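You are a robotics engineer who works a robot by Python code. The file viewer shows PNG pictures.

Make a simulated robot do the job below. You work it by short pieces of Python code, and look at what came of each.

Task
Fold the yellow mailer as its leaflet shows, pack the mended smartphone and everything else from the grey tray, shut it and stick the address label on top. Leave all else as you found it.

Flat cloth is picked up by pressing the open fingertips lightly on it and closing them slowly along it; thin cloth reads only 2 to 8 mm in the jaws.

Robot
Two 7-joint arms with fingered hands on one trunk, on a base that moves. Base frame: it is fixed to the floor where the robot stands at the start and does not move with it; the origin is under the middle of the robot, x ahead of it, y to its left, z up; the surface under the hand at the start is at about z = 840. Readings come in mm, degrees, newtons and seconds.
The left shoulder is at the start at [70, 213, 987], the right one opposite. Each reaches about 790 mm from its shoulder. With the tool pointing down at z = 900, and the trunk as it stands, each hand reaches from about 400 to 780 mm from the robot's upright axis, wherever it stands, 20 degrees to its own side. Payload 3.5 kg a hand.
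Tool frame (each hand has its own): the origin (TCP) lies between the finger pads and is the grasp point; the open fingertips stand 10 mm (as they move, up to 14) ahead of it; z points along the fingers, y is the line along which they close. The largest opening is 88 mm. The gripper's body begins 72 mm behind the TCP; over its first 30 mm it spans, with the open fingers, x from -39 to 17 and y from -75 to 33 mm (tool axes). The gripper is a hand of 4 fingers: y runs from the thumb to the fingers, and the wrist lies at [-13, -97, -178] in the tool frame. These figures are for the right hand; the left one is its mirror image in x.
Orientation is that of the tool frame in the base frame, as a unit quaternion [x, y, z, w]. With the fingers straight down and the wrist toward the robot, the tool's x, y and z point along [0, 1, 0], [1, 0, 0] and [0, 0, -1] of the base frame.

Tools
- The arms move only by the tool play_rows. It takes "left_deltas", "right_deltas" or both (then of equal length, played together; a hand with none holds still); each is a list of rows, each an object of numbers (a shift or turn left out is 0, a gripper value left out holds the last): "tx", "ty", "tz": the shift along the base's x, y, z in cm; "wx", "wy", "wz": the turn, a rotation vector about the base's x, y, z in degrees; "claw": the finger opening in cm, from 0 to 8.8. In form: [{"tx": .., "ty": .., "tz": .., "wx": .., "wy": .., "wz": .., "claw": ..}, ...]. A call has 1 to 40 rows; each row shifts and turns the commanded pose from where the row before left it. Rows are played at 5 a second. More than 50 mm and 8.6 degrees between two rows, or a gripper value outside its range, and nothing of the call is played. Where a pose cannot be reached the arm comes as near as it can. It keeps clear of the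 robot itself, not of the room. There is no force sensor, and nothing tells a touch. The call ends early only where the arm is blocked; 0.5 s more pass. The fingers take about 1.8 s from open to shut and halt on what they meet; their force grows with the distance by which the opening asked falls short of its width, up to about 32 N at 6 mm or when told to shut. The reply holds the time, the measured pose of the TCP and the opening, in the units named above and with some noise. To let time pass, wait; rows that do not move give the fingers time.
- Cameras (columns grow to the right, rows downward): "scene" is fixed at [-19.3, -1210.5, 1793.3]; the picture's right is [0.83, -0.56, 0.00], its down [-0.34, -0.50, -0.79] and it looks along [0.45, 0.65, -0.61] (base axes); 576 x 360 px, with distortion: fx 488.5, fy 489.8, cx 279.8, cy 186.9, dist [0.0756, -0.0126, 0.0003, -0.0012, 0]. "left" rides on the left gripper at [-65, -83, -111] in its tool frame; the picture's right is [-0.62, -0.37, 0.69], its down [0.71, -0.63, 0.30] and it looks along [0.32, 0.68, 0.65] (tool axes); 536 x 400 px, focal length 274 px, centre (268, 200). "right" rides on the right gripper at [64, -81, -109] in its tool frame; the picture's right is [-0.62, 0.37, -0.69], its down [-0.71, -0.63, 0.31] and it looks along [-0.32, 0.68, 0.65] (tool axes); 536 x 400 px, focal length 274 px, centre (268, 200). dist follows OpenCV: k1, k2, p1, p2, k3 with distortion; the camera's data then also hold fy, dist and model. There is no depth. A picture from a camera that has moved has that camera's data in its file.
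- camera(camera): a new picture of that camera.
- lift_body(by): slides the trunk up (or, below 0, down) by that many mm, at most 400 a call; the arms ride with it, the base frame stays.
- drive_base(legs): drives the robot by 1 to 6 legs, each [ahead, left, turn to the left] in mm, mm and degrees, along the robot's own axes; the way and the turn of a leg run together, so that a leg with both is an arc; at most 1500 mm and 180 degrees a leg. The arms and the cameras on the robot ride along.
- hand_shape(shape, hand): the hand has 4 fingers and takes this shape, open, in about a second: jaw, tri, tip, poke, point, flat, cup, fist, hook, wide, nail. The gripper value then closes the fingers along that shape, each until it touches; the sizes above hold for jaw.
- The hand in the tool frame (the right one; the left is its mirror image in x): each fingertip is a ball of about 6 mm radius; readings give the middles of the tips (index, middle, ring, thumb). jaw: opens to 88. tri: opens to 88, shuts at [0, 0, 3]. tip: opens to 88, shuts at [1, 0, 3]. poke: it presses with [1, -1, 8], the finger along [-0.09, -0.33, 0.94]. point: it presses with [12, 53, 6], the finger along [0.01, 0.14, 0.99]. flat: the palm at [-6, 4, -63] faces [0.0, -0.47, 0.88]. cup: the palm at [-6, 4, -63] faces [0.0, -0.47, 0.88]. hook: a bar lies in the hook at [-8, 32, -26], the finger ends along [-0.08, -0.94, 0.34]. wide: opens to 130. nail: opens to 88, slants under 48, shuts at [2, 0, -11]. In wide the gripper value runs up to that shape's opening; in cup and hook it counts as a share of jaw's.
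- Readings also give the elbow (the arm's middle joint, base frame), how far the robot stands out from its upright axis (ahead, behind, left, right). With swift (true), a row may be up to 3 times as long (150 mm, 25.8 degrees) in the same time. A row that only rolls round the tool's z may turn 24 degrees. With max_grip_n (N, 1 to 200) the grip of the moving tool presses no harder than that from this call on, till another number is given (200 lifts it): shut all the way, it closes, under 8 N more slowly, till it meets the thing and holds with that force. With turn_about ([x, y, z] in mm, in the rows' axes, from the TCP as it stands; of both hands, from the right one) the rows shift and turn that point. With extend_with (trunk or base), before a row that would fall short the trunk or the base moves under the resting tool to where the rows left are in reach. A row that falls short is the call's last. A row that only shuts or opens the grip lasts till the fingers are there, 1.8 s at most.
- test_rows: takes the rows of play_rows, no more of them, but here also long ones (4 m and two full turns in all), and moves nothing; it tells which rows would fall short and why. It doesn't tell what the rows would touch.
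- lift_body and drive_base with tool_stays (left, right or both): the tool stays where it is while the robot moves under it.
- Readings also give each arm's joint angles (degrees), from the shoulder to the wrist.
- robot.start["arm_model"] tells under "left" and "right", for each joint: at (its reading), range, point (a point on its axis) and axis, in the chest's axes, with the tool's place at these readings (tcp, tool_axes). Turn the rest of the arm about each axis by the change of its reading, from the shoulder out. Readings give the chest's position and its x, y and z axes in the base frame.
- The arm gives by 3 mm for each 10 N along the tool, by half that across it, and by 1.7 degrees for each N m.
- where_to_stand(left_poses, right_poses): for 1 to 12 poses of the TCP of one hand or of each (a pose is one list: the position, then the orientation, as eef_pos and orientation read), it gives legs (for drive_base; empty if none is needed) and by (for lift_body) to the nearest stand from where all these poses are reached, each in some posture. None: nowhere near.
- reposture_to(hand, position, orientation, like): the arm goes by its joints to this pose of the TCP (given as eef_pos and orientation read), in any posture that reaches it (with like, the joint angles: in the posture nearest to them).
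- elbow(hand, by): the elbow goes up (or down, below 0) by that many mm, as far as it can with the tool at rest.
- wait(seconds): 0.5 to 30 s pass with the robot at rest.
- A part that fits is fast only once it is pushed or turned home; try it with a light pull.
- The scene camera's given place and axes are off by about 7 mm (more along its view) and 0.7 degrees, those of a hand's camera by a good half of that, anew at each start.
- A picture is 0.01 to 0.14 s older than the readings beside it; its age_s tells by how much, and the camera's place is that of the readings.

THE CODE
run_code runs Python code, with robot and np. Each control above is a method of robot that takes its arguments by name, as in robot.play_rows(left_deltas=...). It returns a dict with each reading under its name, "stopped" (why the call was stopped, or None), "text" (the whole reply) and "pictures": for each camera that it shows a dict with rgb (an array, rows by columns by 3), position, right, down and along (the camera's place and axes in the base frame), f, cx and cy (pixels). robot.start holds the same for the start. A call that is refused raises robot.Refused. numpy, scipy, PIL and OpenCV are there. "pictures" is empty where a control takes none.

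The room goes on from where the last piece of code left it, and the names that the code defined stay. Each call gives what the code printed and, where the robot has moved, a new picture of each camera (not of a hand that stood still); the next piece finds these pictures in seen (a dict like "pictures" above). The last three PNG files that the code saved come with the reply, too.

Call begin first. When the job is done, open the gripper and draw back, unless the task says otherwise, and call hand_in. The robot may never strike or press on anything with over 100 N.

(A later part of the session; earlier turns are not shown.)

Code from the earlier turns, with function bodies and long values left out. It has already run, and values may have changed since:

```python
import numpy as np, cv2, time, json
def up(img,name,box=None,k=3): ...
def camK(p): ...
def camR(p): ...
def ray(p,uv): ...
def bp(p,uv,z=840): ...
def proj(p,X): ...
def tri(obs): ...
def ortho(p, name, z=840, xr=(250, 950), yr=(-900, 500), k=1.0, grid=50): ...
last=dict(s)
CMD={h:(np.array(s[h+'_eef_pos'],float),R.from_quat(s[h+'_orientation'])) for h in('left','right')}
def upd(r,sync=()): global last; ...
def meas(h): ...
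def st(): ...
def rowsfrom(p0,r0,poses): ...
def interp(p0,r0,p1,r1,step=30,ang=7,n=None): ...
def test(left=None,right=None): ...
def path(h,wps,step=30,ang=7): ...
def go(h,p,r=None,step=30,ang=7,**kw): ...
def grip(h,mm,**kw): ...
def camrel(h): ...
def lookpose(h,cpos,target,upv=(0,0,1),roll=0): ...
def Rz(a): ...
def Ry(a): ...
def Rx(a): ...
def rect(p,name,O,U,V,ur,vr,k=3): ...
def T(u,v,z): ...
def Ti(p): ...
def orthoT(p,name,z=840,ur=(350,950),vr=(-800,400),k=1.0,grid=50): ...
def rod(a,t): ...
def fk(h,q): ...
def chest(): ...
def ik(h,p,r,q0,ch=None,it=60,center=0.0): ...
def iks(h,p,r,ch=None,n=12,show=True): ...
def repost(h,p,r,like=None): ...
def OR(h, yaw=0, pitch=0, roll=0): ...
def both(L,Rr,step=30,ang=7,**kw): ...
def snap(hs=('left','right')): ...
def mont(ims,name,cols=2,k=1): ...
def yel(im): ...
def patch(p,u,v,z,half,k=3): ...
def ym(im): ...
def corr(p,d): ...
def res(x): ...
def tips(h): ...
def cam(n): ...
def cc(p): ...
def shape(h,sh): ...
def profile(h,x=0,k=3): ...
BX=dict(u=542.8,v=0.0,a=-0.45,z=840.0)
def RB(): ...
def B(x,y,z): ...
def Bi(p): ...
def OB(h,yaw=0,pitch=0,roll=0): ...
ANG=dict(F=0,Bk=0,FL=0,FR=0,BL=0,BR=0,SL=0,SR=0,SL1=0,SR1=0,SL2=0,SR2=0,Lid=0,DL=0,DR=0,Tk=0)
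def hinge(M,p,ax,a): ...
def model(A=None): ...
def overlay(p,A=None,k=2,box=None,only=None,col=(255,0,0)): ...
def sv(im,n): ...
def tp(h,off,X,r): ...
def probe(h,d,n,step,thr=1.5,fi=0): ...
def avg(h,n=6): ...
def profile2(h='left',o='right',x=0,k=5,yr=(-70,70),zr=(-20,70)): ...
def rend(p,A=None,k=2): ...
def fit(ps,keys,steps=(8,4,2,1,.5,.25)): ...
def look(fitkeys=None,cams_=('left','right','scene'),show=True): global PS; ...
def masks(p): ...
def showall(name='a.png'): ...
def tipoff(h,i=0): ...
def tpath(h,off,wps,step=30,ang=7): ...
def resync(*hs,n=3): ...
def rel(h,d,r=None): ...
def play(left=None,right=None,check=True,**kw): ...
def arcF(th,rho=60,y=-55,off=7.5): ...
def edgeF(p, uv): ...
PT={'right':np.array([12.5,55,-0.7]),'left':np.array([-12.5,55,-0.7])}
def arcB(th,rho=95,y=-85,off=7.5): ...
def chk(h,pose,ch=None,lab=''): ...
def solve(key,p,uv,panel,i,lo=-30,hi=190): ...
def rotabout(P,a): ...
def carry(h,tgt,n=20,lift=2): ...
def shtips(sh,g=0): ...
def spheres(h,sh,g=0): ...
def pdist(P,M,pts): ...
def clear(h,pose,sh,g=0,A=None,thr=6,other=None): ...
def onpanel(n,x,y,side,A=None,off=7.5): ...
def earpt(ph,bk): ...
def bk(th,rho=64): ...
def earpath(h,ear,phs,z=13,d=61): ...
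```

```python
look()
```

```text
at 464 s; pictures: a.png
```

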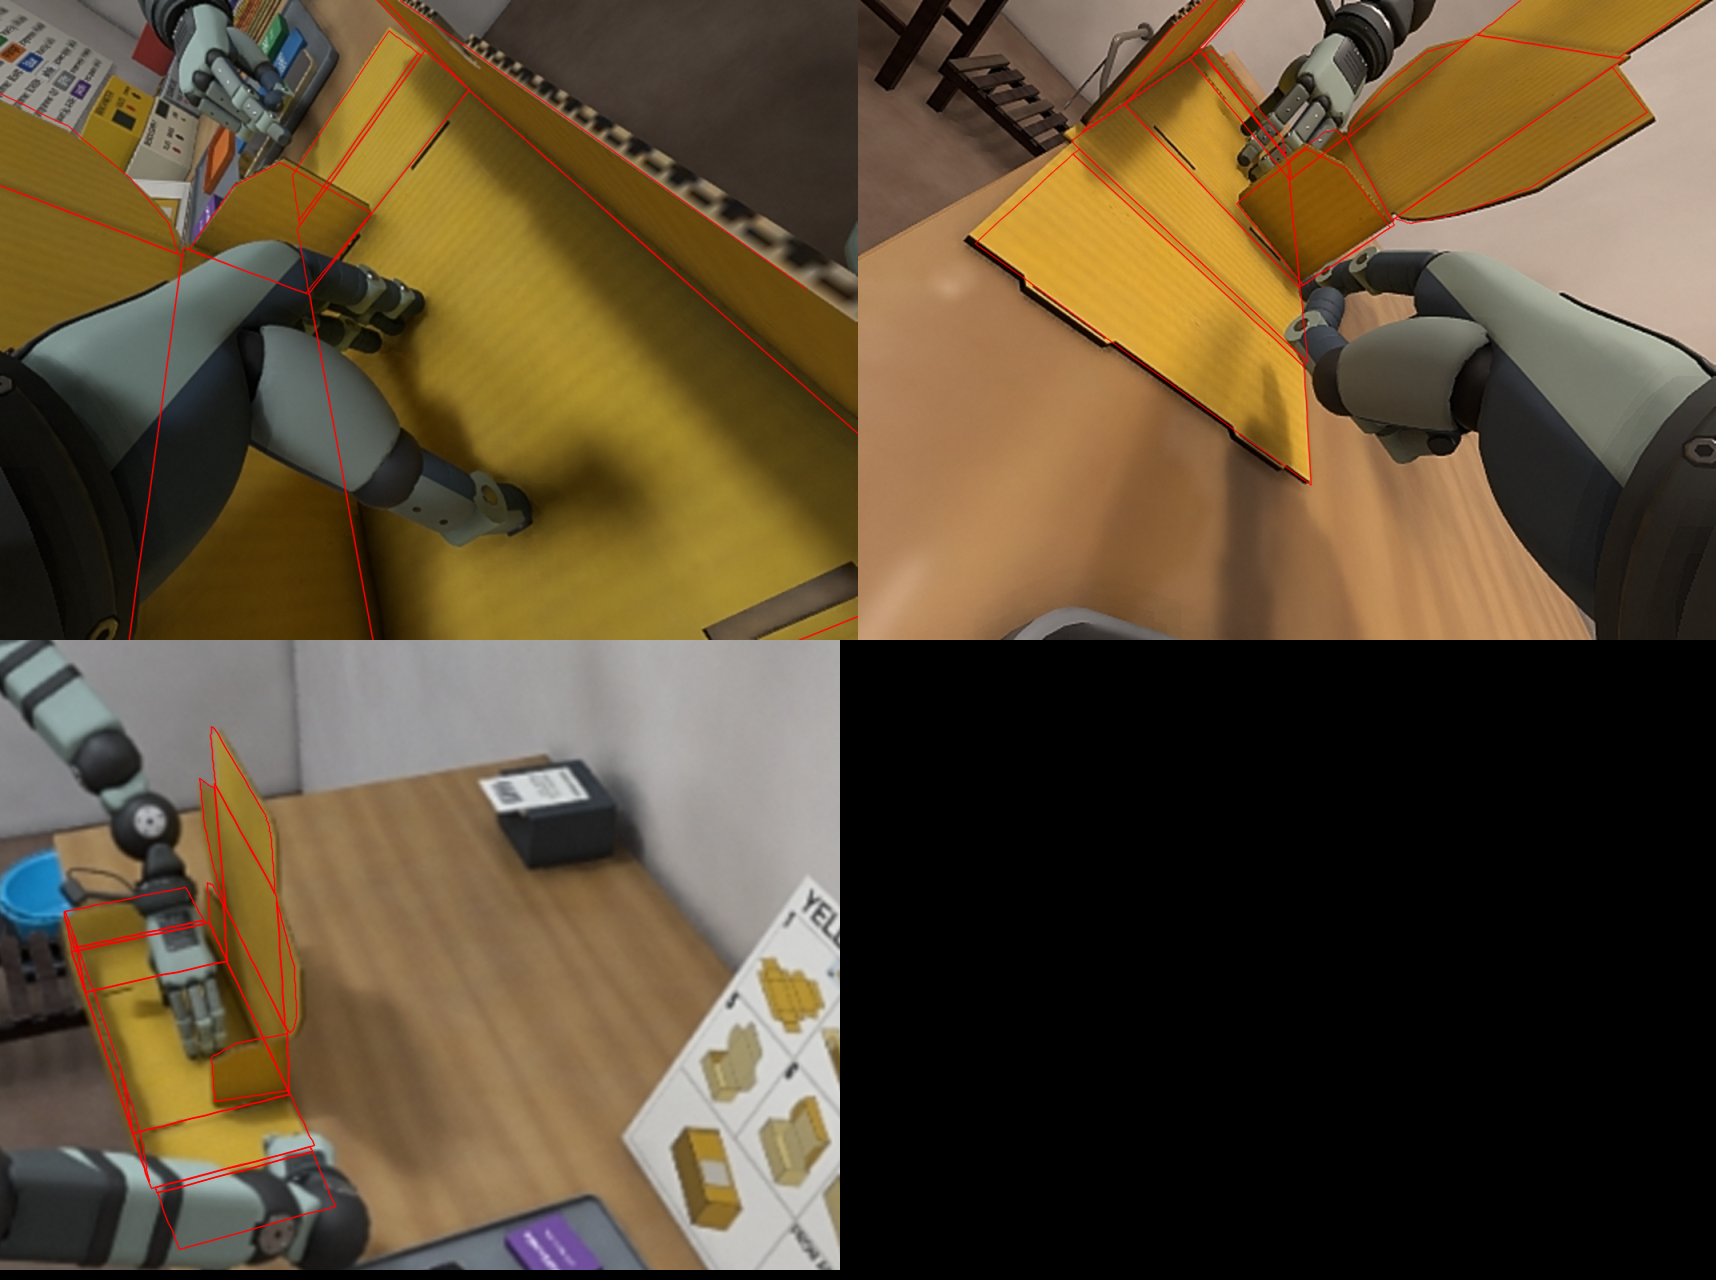

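```python
phs=[-20,-5,10,25,40,55,70,85,100,112,124]
Pp=earpath('right','FR',phs,z=15)
oth=('left',CMD['left'],'jaw',88)
for ph,p in zip(phs,Pp):
    print(ph,np.round(Bi(p[0]+p[1].apply(PT['right']))),clear('right',p,'point',0,{'FR':ph},other=oth))
X0=Pp[0][0]+Pp[0][1].apply(PT['right'])
pre=tpath('right',PT['right'],[(B(-60,-240,50),OB('right',75,22)),(B(-115,-220,40),Pp[0][1]),(X0,Pp[0][1])])
for p in pre: print(np.round(Bi(p[0]+p[1].apply(PT['right']))),clear('right',p,'point',0,other=oth))
print(test(right=pre+Pp))
```

```text
-20 [-105. -171.   15.] {'FR:f0': -4, 'FR:tip0': 1}
-5 [ -90. -176.   15.] {'FR:f0': -1, 'FR:tip0': 0}
10 [ -74. -177.   15.] {'FR:f0': 1, 'FR:tip0': 0}
25 [ -58. -174.   15.] {'FR:f0': 2, 'FR:tip0': 1}
40 [ -44. -168.   16.] {'FR:f0': 3, 'FR:tip0': 0}
55 [ -32. -157.   16.] {'FR:f0': 3, 'FR:tip0': 0}
70 [ -23. -144.   16.] {'FR:f0': 4, 'FR:tip0': 0}
85 [ -17. -129.   16.] {'FR:f0': 4, 'FR:tip0': 1}
100 [ -16. -113.   16.] {'FR:f0': 4, 'FR:tip0': 0}
112 [ -18. -100.   16.] {'FR:f0': 4, 'FR:tip0': 0}
124 [-23. -88.  16.] {'FR:f0': 4, 'FR:tip0': 0}
[   5. -223.   42.] {}
[ -17. -229.   45.] {}
[ -38. -234.   48.] {}
[ -60. -240.   50.] {}
[ -78. -233.   47.] {}
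[ -97. -227.   43.] {}
[-115. -220.   40.] {}
[-110. -195.   27.] {}
[-105. -171.   15.] {}
every row is in reach
right fingertips at the last pose, as now bent (base frame): [[389.0, -193.0, 855.0], [396.0, -267.0, 878.0], [408.0, -273.0, 881.0], [381.0, -225.0, 867.0]]
at 466 s; pictures: scene
```

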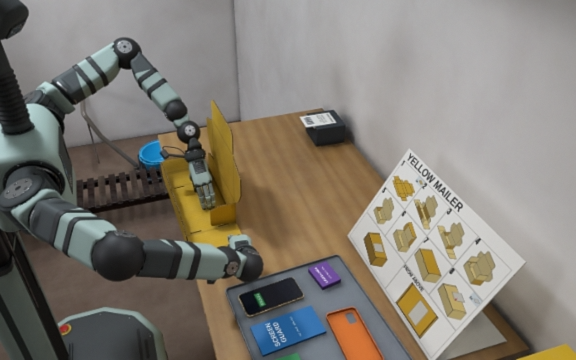

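```python
play(right=pre)
Pp=earpath('right','FR',np.arange(-10,125.1,9),z=15)
play(right=Pp)
ANG['FR']=125
look(); st()
```

```text
left [439.7 -88.2 851.1] err [ 2.  -2.2  4.1] 0.4 gap 77.0 jaw q [115.1, 24.2, 42.3, 104.6, 9.7, -15.9, -88.3] elb [391.2, 223.5, 1212.1]
right [ 390.9 -242.1  836.3] err [-1.4 -0.7  1.1] 0.2 gap 0.0 point q [105.4, 47.1, 37.8, 95.7, -3.9, -44.0, -113.1] elb [158.9, -469.6, 1147.9]
t 474.2 base [-7.4, 5.1, -15.1] chest [-7.7, 3.8, 1115.3]
at 474 s; pictures: scene, right, a.png
```

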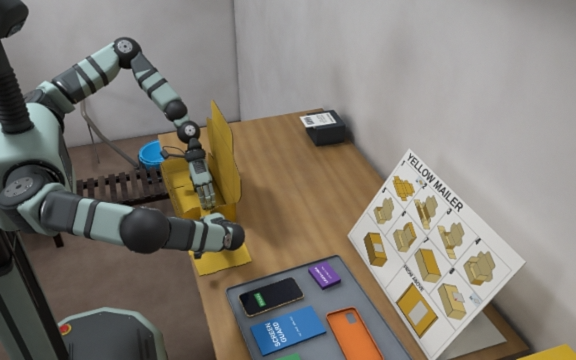

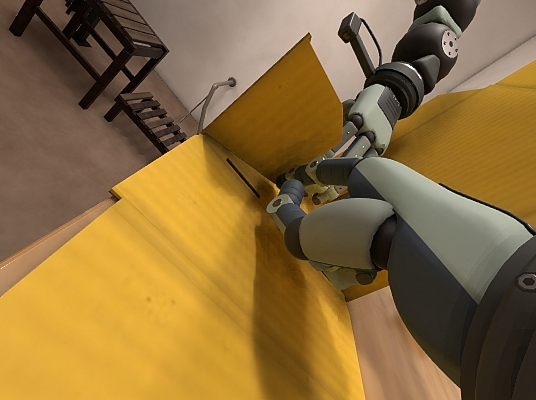

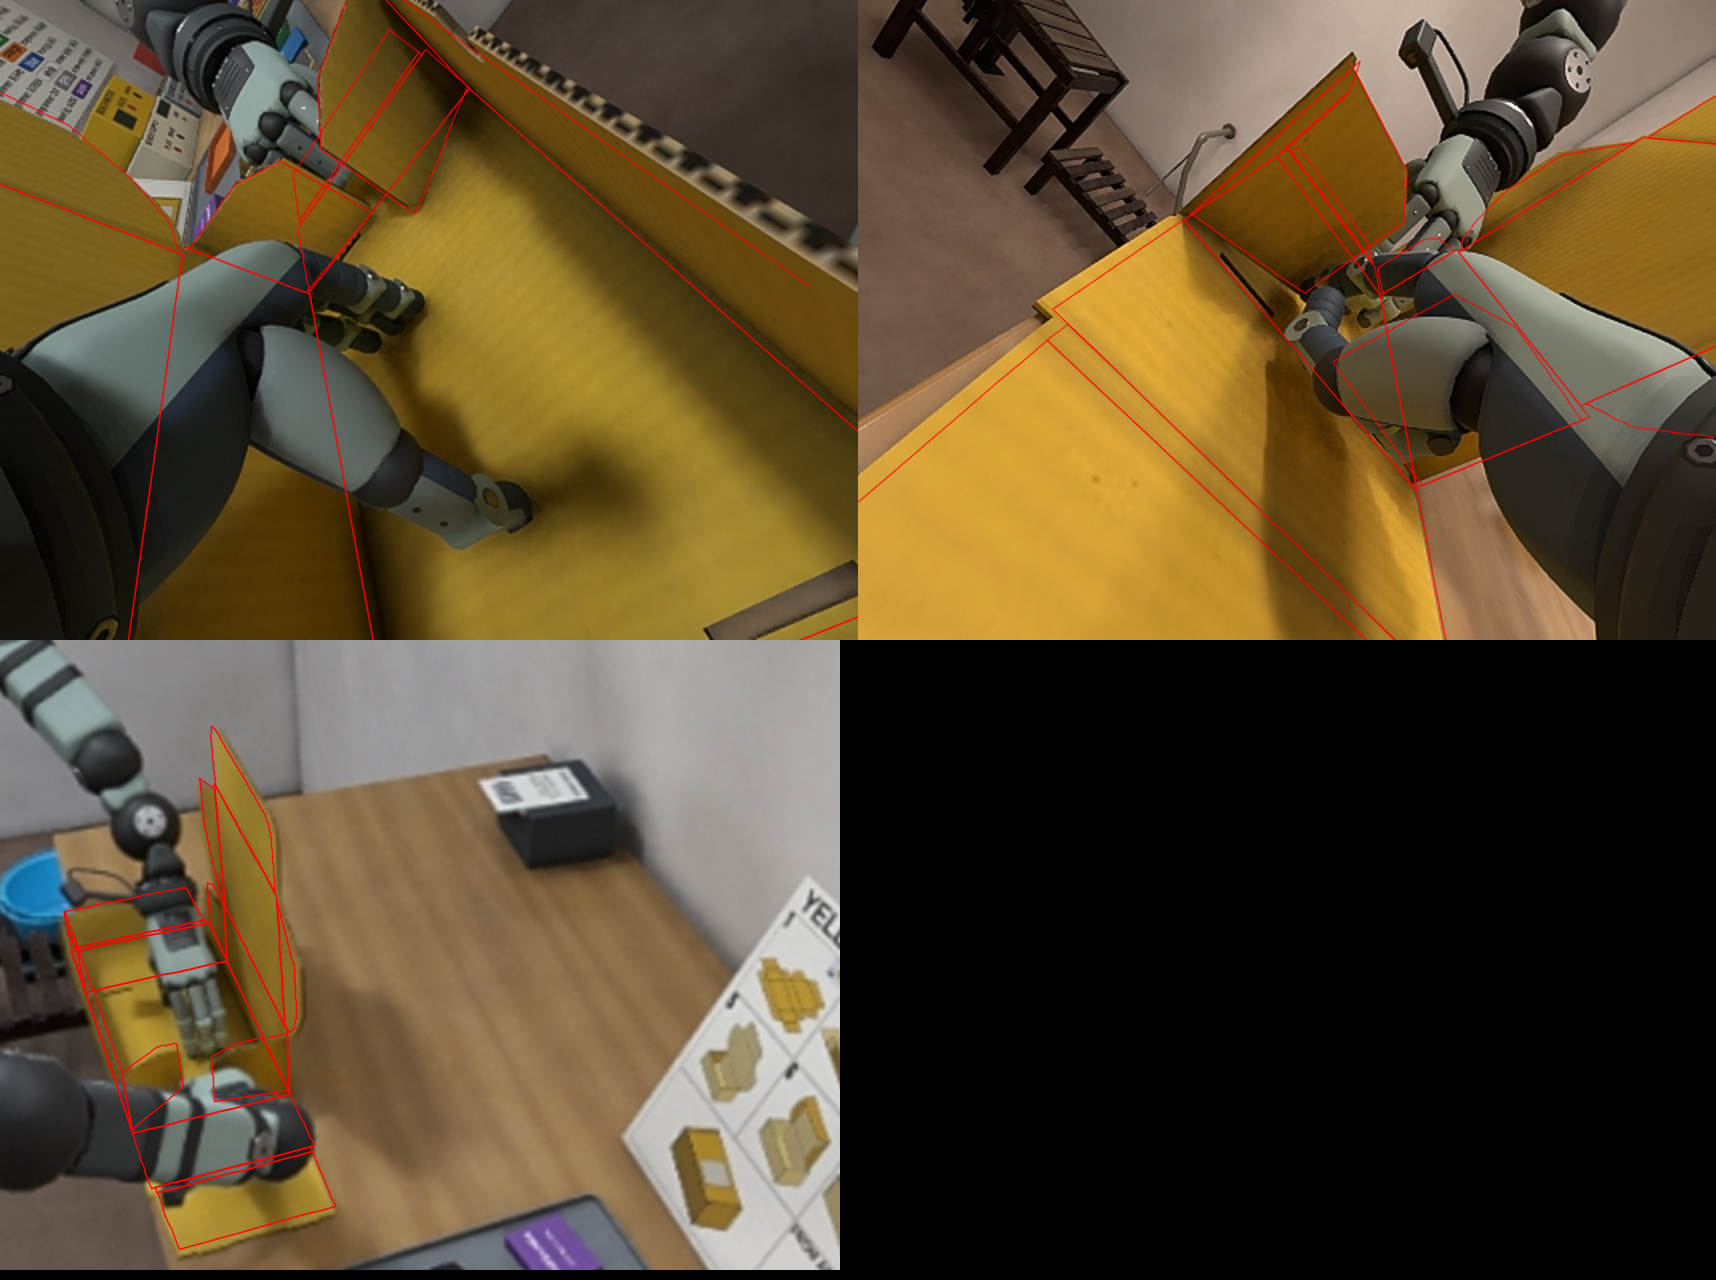

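```python
Pp=earpath('right','FR',[112,100,88,76,64],z=15)
play(right=Pp+[tp('right',PT['right'],B(-25,-200,35),OB('right',80,22))])
ANG['FR']=88
look(); st()
```

```text
Traceback (most recent call last):
  File "code79", line 2, in <module>
    play(right=Pp+[tp('right',PT['right'],B(-25,-200,35),OB('right',80,22))])
    ~~~~^^^^^^^^^^^^^^^^^^^^^^^^^^^^^^^^^^^^^^^^^^^^^^^^^^^^^^^^^^^^^^^^^^^^^
  File "code31", line 13, in play
    ok=_play(left,right,**kw)
  File "code12", line 9, in play
    r=robot.play_rows(**args,**kw); upd(r)
Refused: row 6 steps farther than a row can; nothing moved
at 476 s; pictures: scene, right
```

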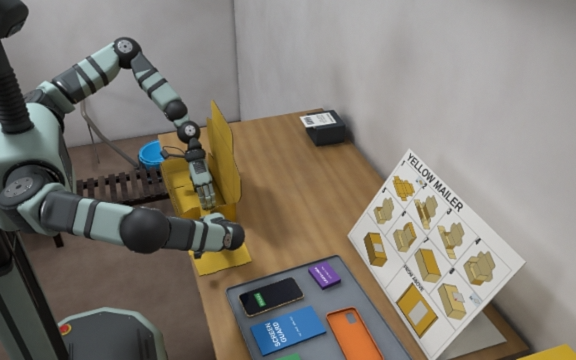

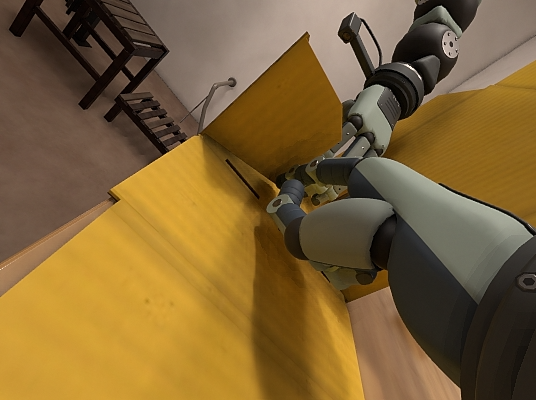

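```python
st()
if np.linalg.norm(CMD['right'][0]-meas('right')[0])>5: resync('right',n=1)
Pp=earpath('right','FR',[112,100,88,76,64],z=15)
play(right=path('right',Pp+[tp('right',PT['right'],B(-25,-200,35),OB('right',80,22))]))
ANG['FR']=88
look(); st()
```

```text
left [439.7 -88.2 851.1] err [ 2.  -2.2  4.1] 0.4 gap 77.0 jaw q [115.1, 24.2, 42.3, 104.6, 9.7, -15.9, -88.3] elb [391.2, 223.5, 1212.1]
right [ 390.9 -242.1  836.3] err [-1.4 -0.7  1.1] 0.2 gap 0.0 point q [105.4, 47.1, 37.8, 95.7, -3.9, -44.0, -113.1] elb [158.9, -469.6, 1147.9]
t 474.2 base [-7.4, 5.1, -15.1] chest [-7.7, 3.8, 1115.3]
left [437.9 -89.6 852.2] err [ 0.2 -3.6  5.2] 0.5 gap 78.3 jaw q [115.7, 24.3, 42.6, 104.8, 9.9, -16.3, -87.9] elb [387.3, 227.8, 1212.4]
right [ 352.1 -350.2  855.6] err [-1.   0.1  1.4] 0.4 gap 80.6 point q [120.0, 65.3, 27.1, 98.7, 3.4, -48.0, -116.8] elb [62.9, -507.0, 1155.9]
t 480.4 base [-7.5, 5.2, -15.1] chest [-5.6, 4.5, 1111.8]
at 481 s; pictures: scene, right, left, a.png
```

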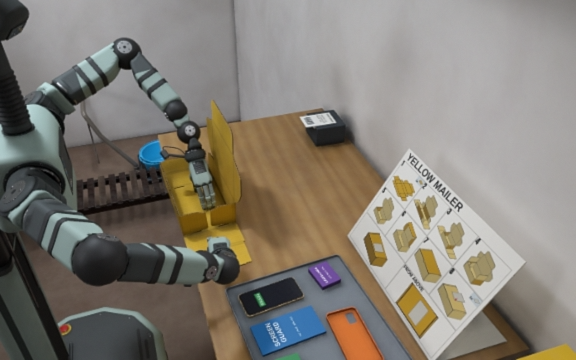

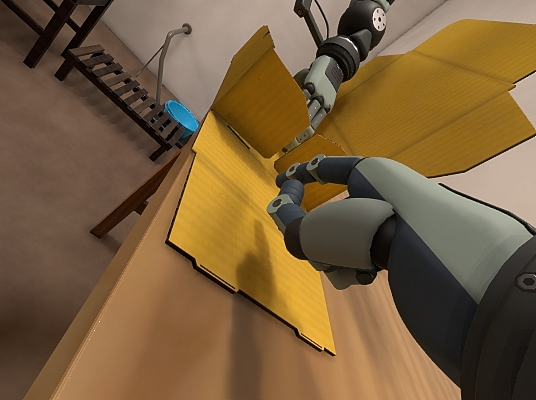

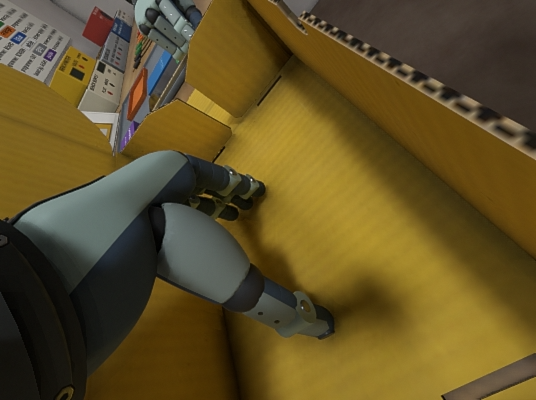

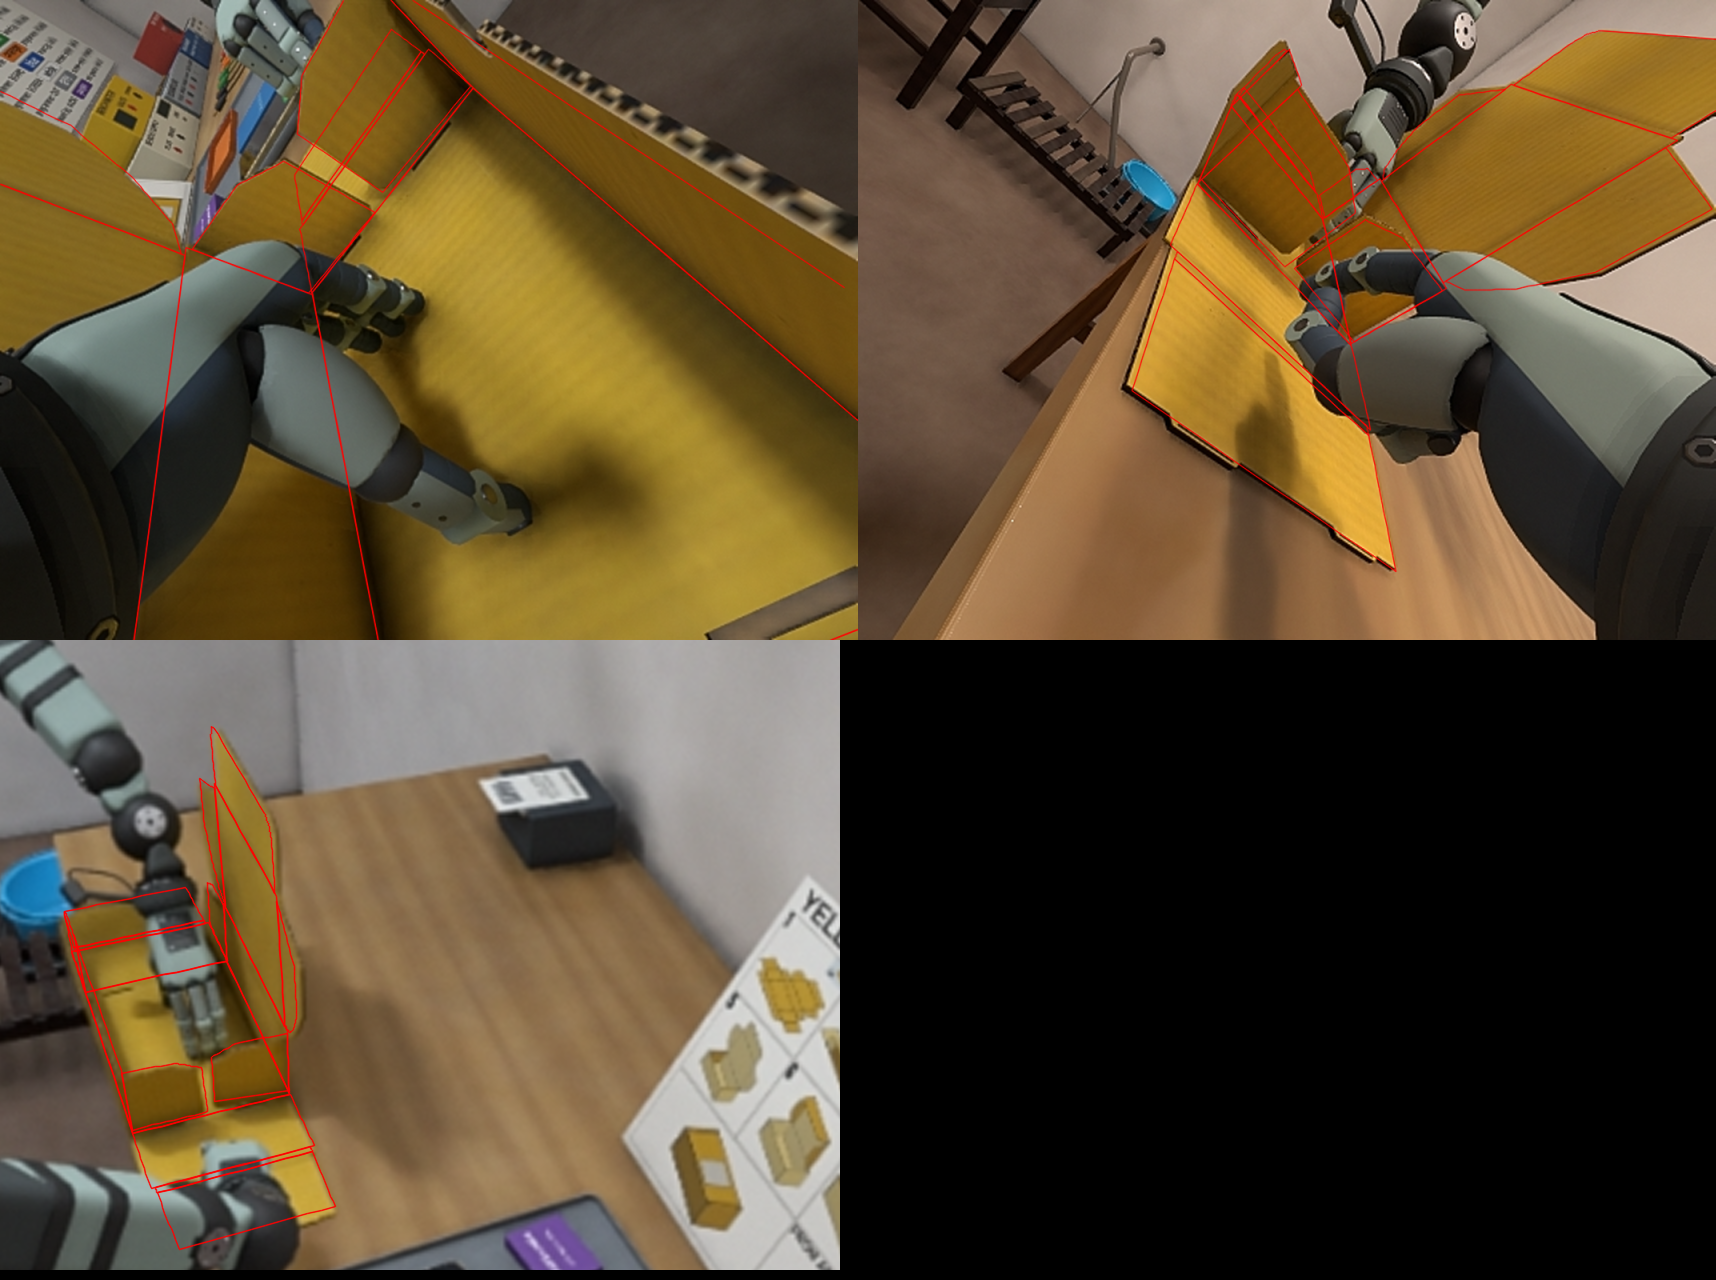

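```python
ANG['F']=88
Lw=[(B(0,25,40),OB('left',85,1)),(B(0,60,110),OB('left',85,8)),(B(0,200,90),OB('left',85,15))]
Lp=path('left',Lw)
for p in Lp: print('L',np.round(Bi(p[0])),clear('left',p,'jaw',88))
print(test(left=Lp))
Rw=[(B(-15,-240,110),OB('right',85,15)),(B(0,-150,115),OB('right',85,5)),(B(0,-25,110),OB('right',85,1)),(B(0,-25,20),OB('right',85,1))]
Rp=path('right',Rw)
for p in Rp: print('R',np.round(Bi(p[0])),clear('right',p,'jaw',88))
print(test(right=Rp))
```

```text
L [ 0. 25. 23.] {}
L [ 0. 25. 40.] {}
L [-0. 37. 63.] {}
L [ 0. 48. 87.] {}
L [ -0.  60. 110.] {}
L [ -0.  88. 106.] {}
L [ -0. 116. 102.] {}
L [  0. 144.  98.] {}
L [ -0. 172.  94.] {}
L [ -0. 200.  90.] {}
every row is in reach
left fingertips at the last pose, as now bent (base frame): [[465.0, 38.0, 941.0], [479.0, 34.0, 941.0], [493.0, 33.0, 944.0], [483.0, 129.0, 918.0]]
R [ -20. -249.   38.] {}
R [ -18. -246.   62.] {}
R [ -17. -243.   86.] {}
R [ -15. -240.  110.] {}
R [ -11. -218.  111.] {}
R [  -8. -195.  112.] {}
R [  -4. -172.  114.] {}
R [  -0. -150.  115.] {}
R [  -0. -125.  114.] {}
R [  -0. -100.  113.] {}
R [ -0. -75. 112.] {}
R [ -0. -50. 111.] {}
R [ -0. -25. 110.] {}
R [ -0. -25.  80.] {}
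R [ -0. -25.  50.] {}
R [ -0. -25.  20.] {}
every row is in reach
right fingertips at the last pose, as now bent (base frame): [[431.0, -81.0, 862.0], [431.0, -143.0, 909.0], [443.0, -149.0, 913.0], [420.0, -105.0, 885.0]]
at 483 s; pictures: scene, left
```

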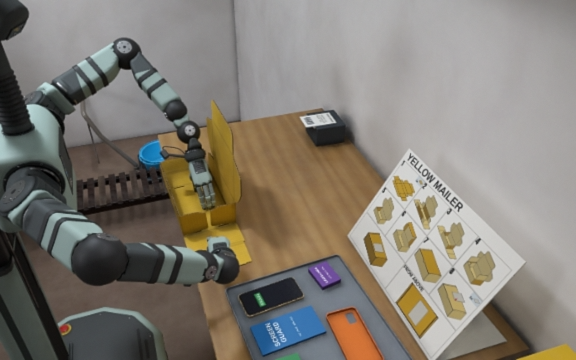

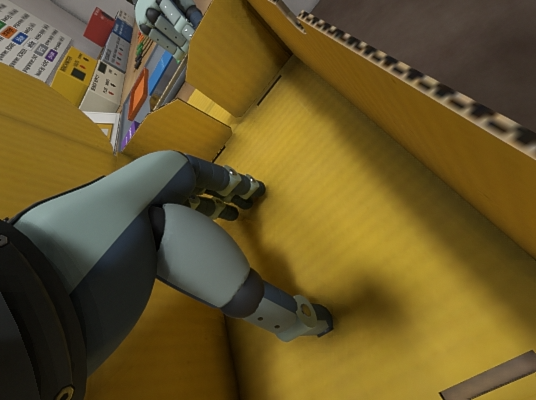

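```python
play(left=Lp,right=Rp[:4])
shape('left','point'); shape('right','jaw')
play(right=path('right',Rw[1:]))
look(['u','v','a'] if False else None); st()
```

```text
left point [[-11.4, 50.9, 1.8], [8.0, -5.9, -46.2], [20.4, -9.2, -48.3], [-15.9, 28.6, -22.8]] 0.0
right jaw [[4.9, 49.6, 2.1], [-9.7, 45.9, 3.1], [-22.6, 42.6, 2.0], [1.1, -46.9, 2.2]] 79.8
left [478.2  83.9 931. ] err [ 1.5 -1.3  0.5] 0.3 gap 0.0 point q [134.4, 58.3, 28.6, 107.1, 11.6, -42.4, -106.2] elb [307.9, 394.0, 1208.1]
right [ 425.2 -135.2  860.8] err [-0.4 -1.2  0.3] 0.2 gap 86.0 jaw q [116.9, 23.9, 43.0, 104.1, 10.7, -19.5, -88.7] elb [228.0, -382.0, 1215.7]
t 493.4 base [-7.5, 5.1, -15.1] chest [-4.7, 6.0, 1111.4]
at 493 s; pictures: scene, right, left, a.png
```

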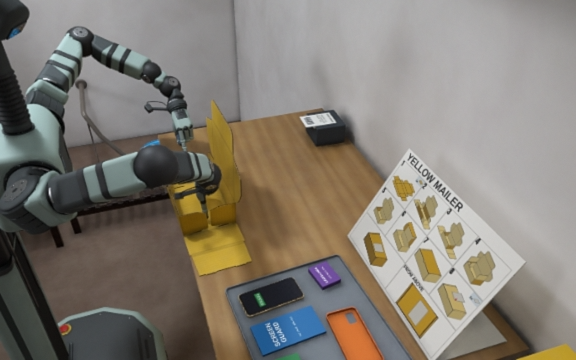

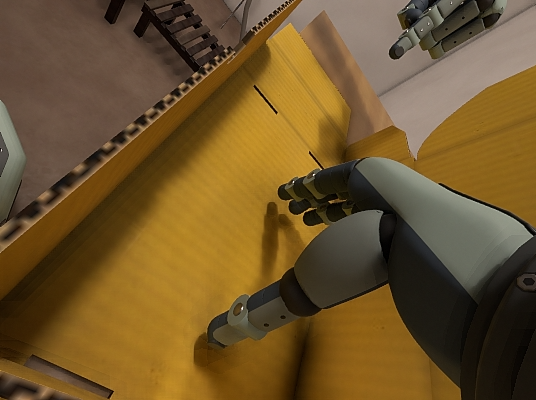

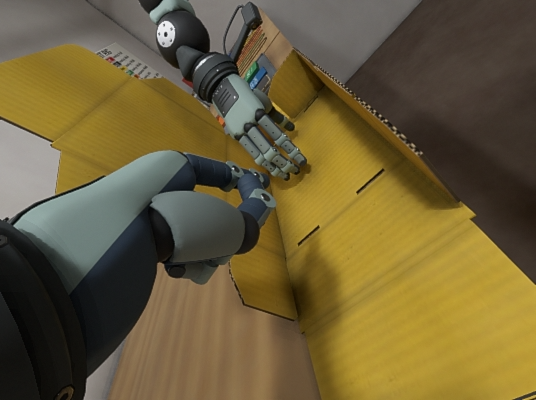

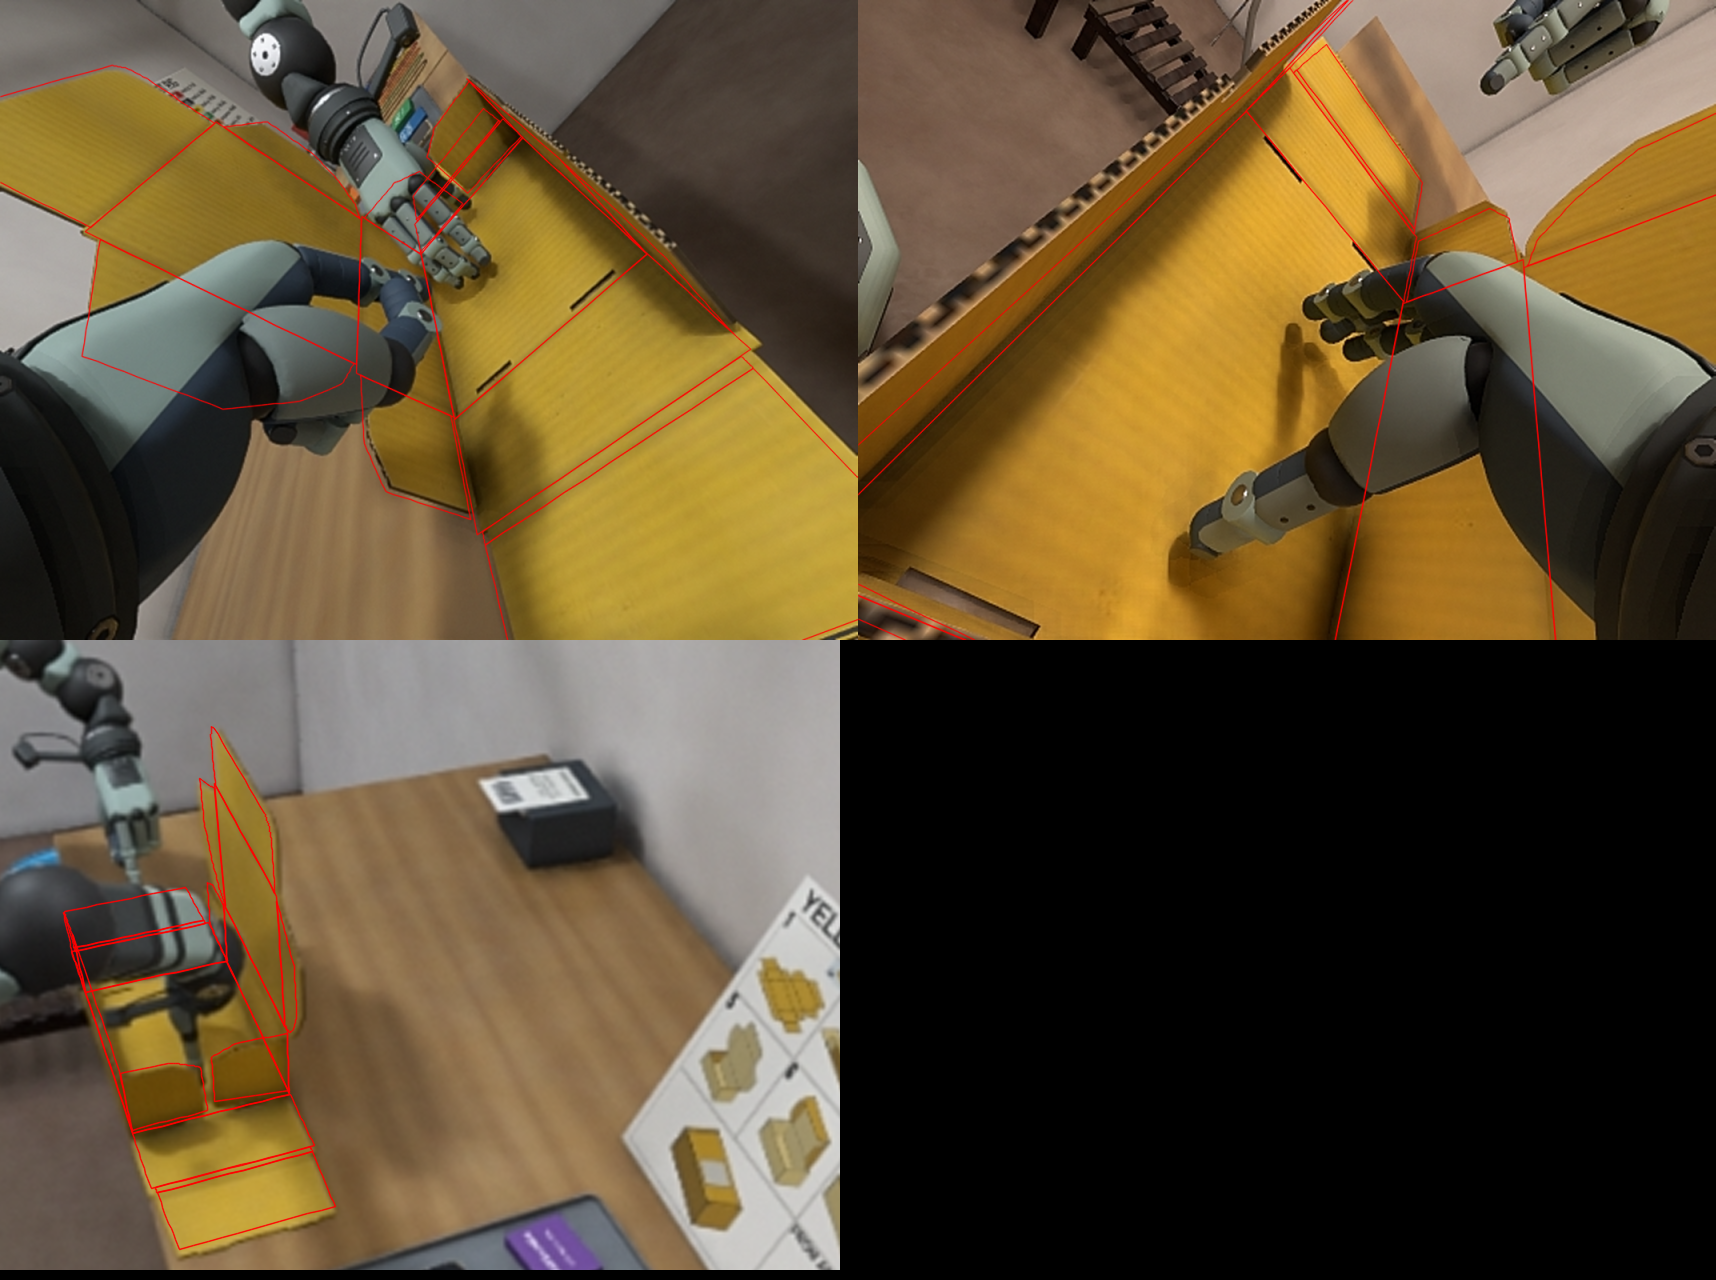

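```python
go('right',B(0,-25,6.5),step=5)
st()
oth=('right',CMD['right'],'jaw',88)
phs=[-20,-5,10,25,40,55,70,85,100,112,125]
Pp=earpath('left','BL',phs,z=15)
for ph,p in zip(phs,Pp):
    print(ph,np.round(Bi(p[0]+p[1].apply(PT['left']))),clear('left',p,'point',0,{'BL':ph},other=oth))
X0=Pp[0][0]+Pp[0][1].apply(PT['left'])
pre=tpath('left',PT['left'],[(B(0,235,70),OB('left',85,22)),(B(60,240,40),Pp[0][1]),(B(110,225,25),Pp[0][1]),(X0,Pp[0][1])])
for p in pre: print(np.round(Bi(p[0]+p[1].apply(PT['left']))),clear('left',p,'point',0,other=oth))
print(test(left=pre+Pp))
```

```text
left [477.7  83.7 931.2] err [ 1.  -1.5  0.7] 0.3 gap 0.0 point q [134.4, 58.2, 28.6, 107.0, 11.6, -42.4, -106.2] elb [307.9, 394.0, 1208.1]
right [ 427.2 -133.9  851. ] err [1.6 0.1 4. ] 0.4 gap 85.7 jaw q [115.3, 23.6, 42.4, 103.2, 9.6, -18.8, -89.7] elb [231.6, -380.6, 1207.8]
t 494.5 base [-7.5, 5.1, -15.1] chest [-6.4, 5.2, 1112.3]
-20 [106. 171.  14.] {'BL:f0': -4, 'BL:tip0': 1}
-5 [ 90. 176.  15.] {'BL:f0': 0, 'BL:tip0': 0}
10 [ 74. 177.  15.] {'BL:f0': 1, 'BL:tip0': 0}
25 [ 59. 174.  16.] {'BL:f0': 2, 'BL:tip0': 0}
40 [ 44. 168.  16.] {'BL:f0': 3, 'BL:tip0': 0}
55 [ 32. 157.  17.] {'BL:f0': 4, 'BL:tip0': 0}
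70 [ 23. 144.  17.] {'BL:f0': 4, 'BL:tip0': 0}
85 [ 18. 129.  17.] {'BL:f0': 4, 'BL:tip0': 1}
100 [ 16. 113.  17.] {'BL:f0': 4, 'BL:tip0': 0}
112 [ 18. 100.  17.] {'BL:f0': 5, 'BL:tip0': 1}
125 [23. 87. 17.] {'BL:f0': 4, 'BL:tip0': 1}
[ -6. 168.  96.] {}
[ -4. 190.  87.] {}
[ -2. 213.  79.] {}
[  0. 235.  70.] {}
[ 20. 237.  60.] {}
[ 40. 238.  50.] {}
[ 60. 240.  40.] {}
[ 85. 232.  32.] {}
[110. 225.  25.] {}
[108. 198.  20.] {}
[106. 171.  14.] {}
every row is in reach
left fingertips at the last pose, as now bent (base frame): [[474.0, -26.0, 853.0], [472.0, 45.0, 879.0], [483.0, 53.0, 883.0], [461.0, 2.0, 868.0]]
at 495 s; pictures: scene, right
```

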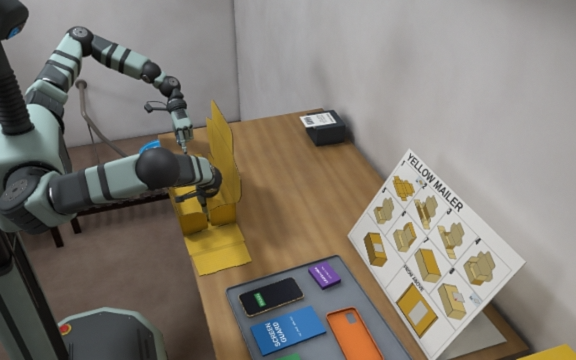

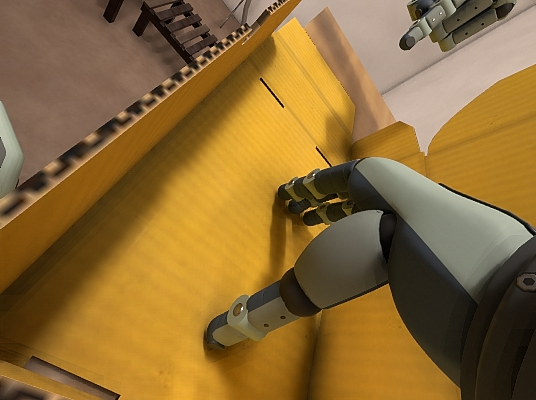

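```python
print(PT,last['left_fingertips'],last['right_fingertips'])
play(left=pre)
look(); print(np.round(Bi(tips('left')),1))
```

```text
{'right': array([12.5, 55. , -0.7]), 'left': array([-12.5,  55. ,  -0.7])} [[-11.3, 48.8, 2.3], [7.8, -4.8, -47.9], [20.9, -8.6, -52.9], [-14.5, 25.6, -22.2]] [[5.1, 49.1, 2.2], [-9.1, 48.5, 2.7], [-22.6, 50.0, 0.9], [0.6, -52.0, 1.3]]
[[107.  173.7  10.3]
 [123.5 243.   36.5]
 [136.4 248.9  39.7]
 [102.7 204.3  24.2]]
at 497 s; pictures: scene, right, left, a.png
```

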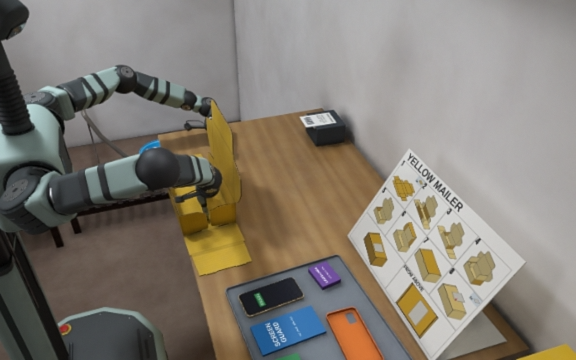

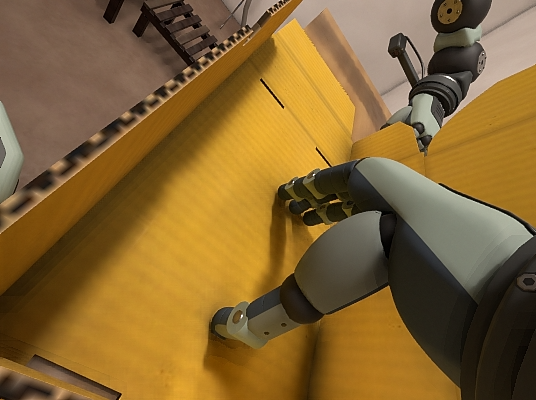

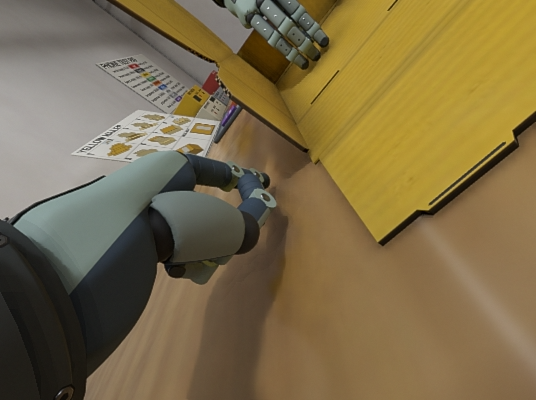

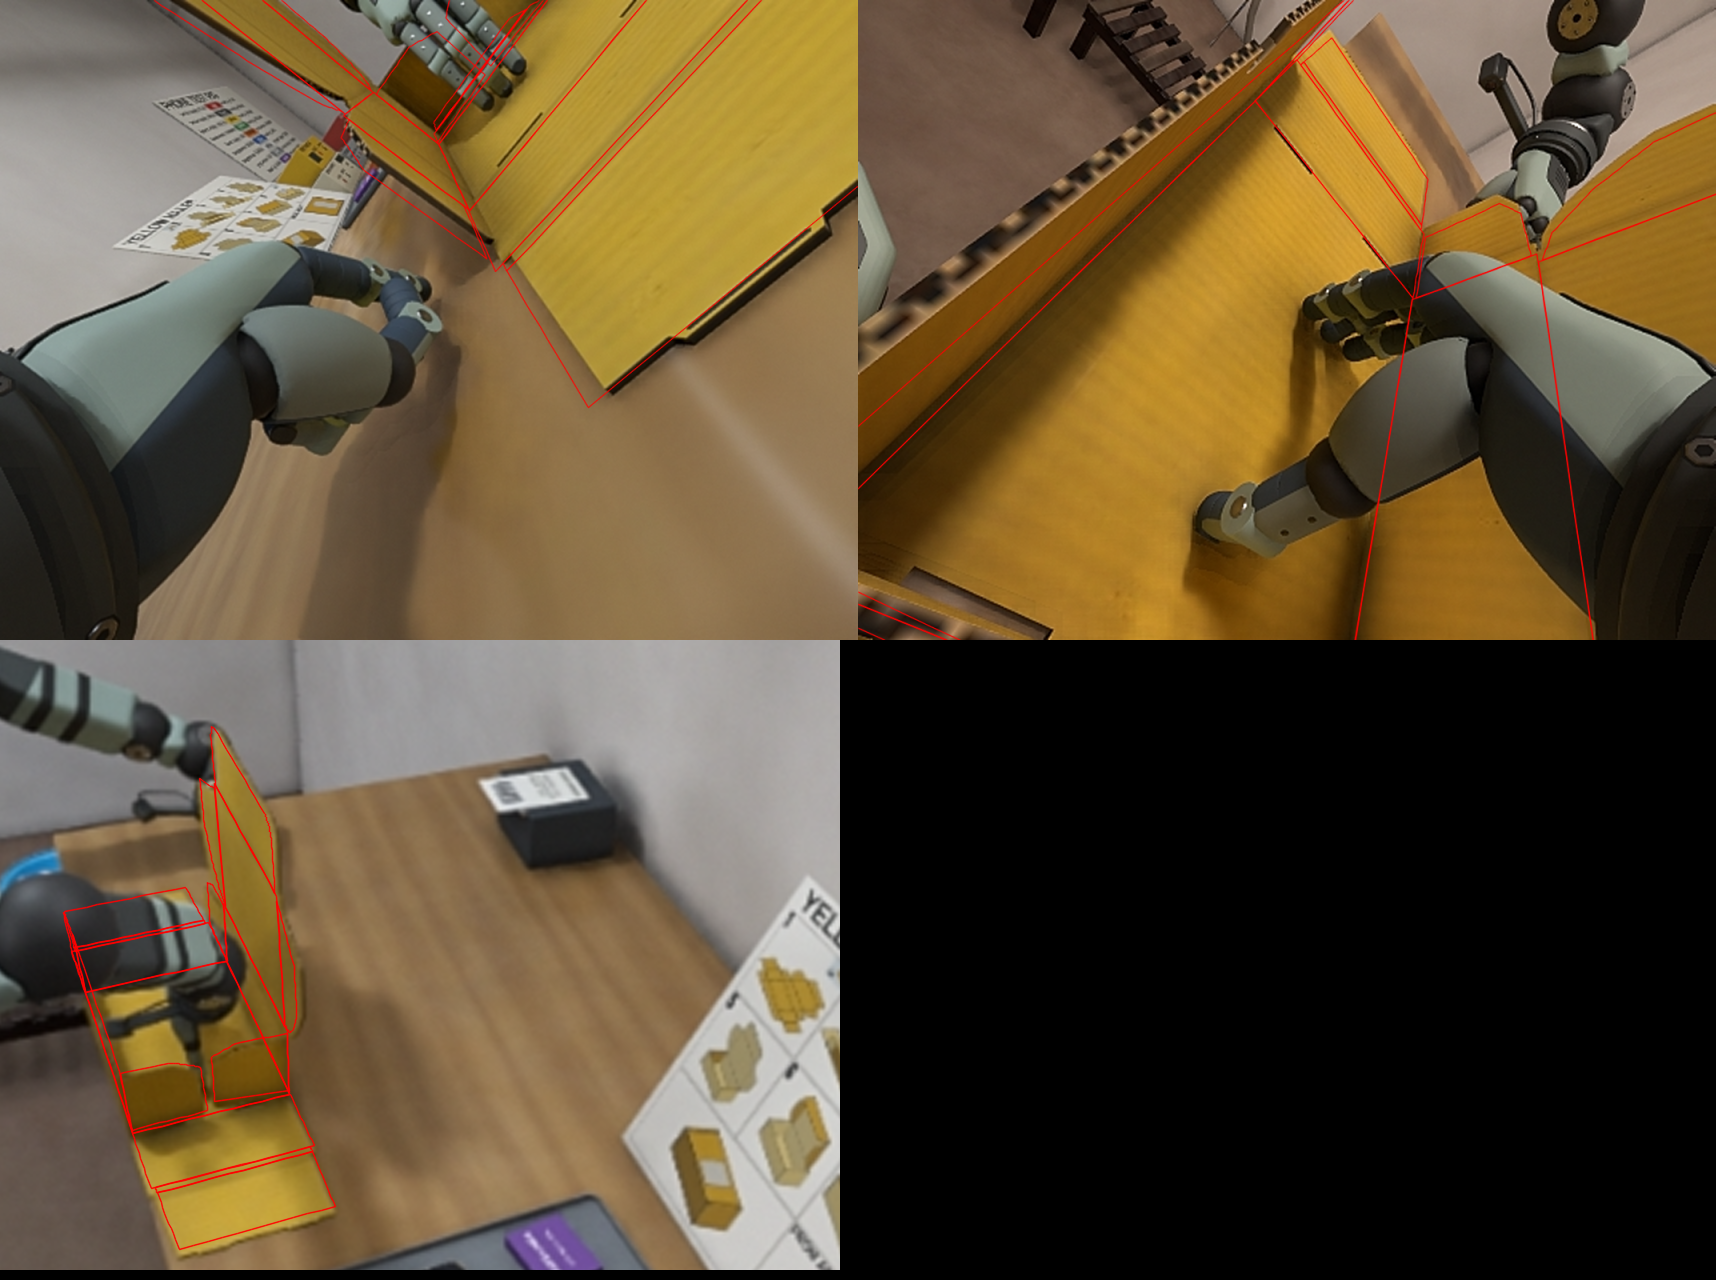

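```python
acc=[]
for i in range(4):
    upd(robot.wait(seconds=0.5)); acc.append(last['left_fingertips'][0])
print(acc); PT['left']=np.mean(acc,0)
Pp=earpath('left','BL',[-20]+list(np.arange(-9,126.1,9)),z=15)
play(left=path('left',Pp))
ANG['BL']=126
look(); print(np.round(Bi(tips('left')),1))
Pp=earpath('left','BL',[112,100,88,76,64],z=15)
play(left=path('left',Pp+[tp('left',PT['left'],B(20,205,35),OB('left',80,22))]))
```

```text
[[-11.3, 48.8, 2.3], [-11.3, 48.8, 2.3], [-11.3, 48.8, 2.3], [-11.3, 48.8, 2.3]]
[[ 26.4  81.5  20.5]
 [  5.8 153.1  42.8]
 [ 14.3 164.4  46. ]
 [  5.9 109.1  30.7]]
at 510 s; pictures: scene, left, a.png
```

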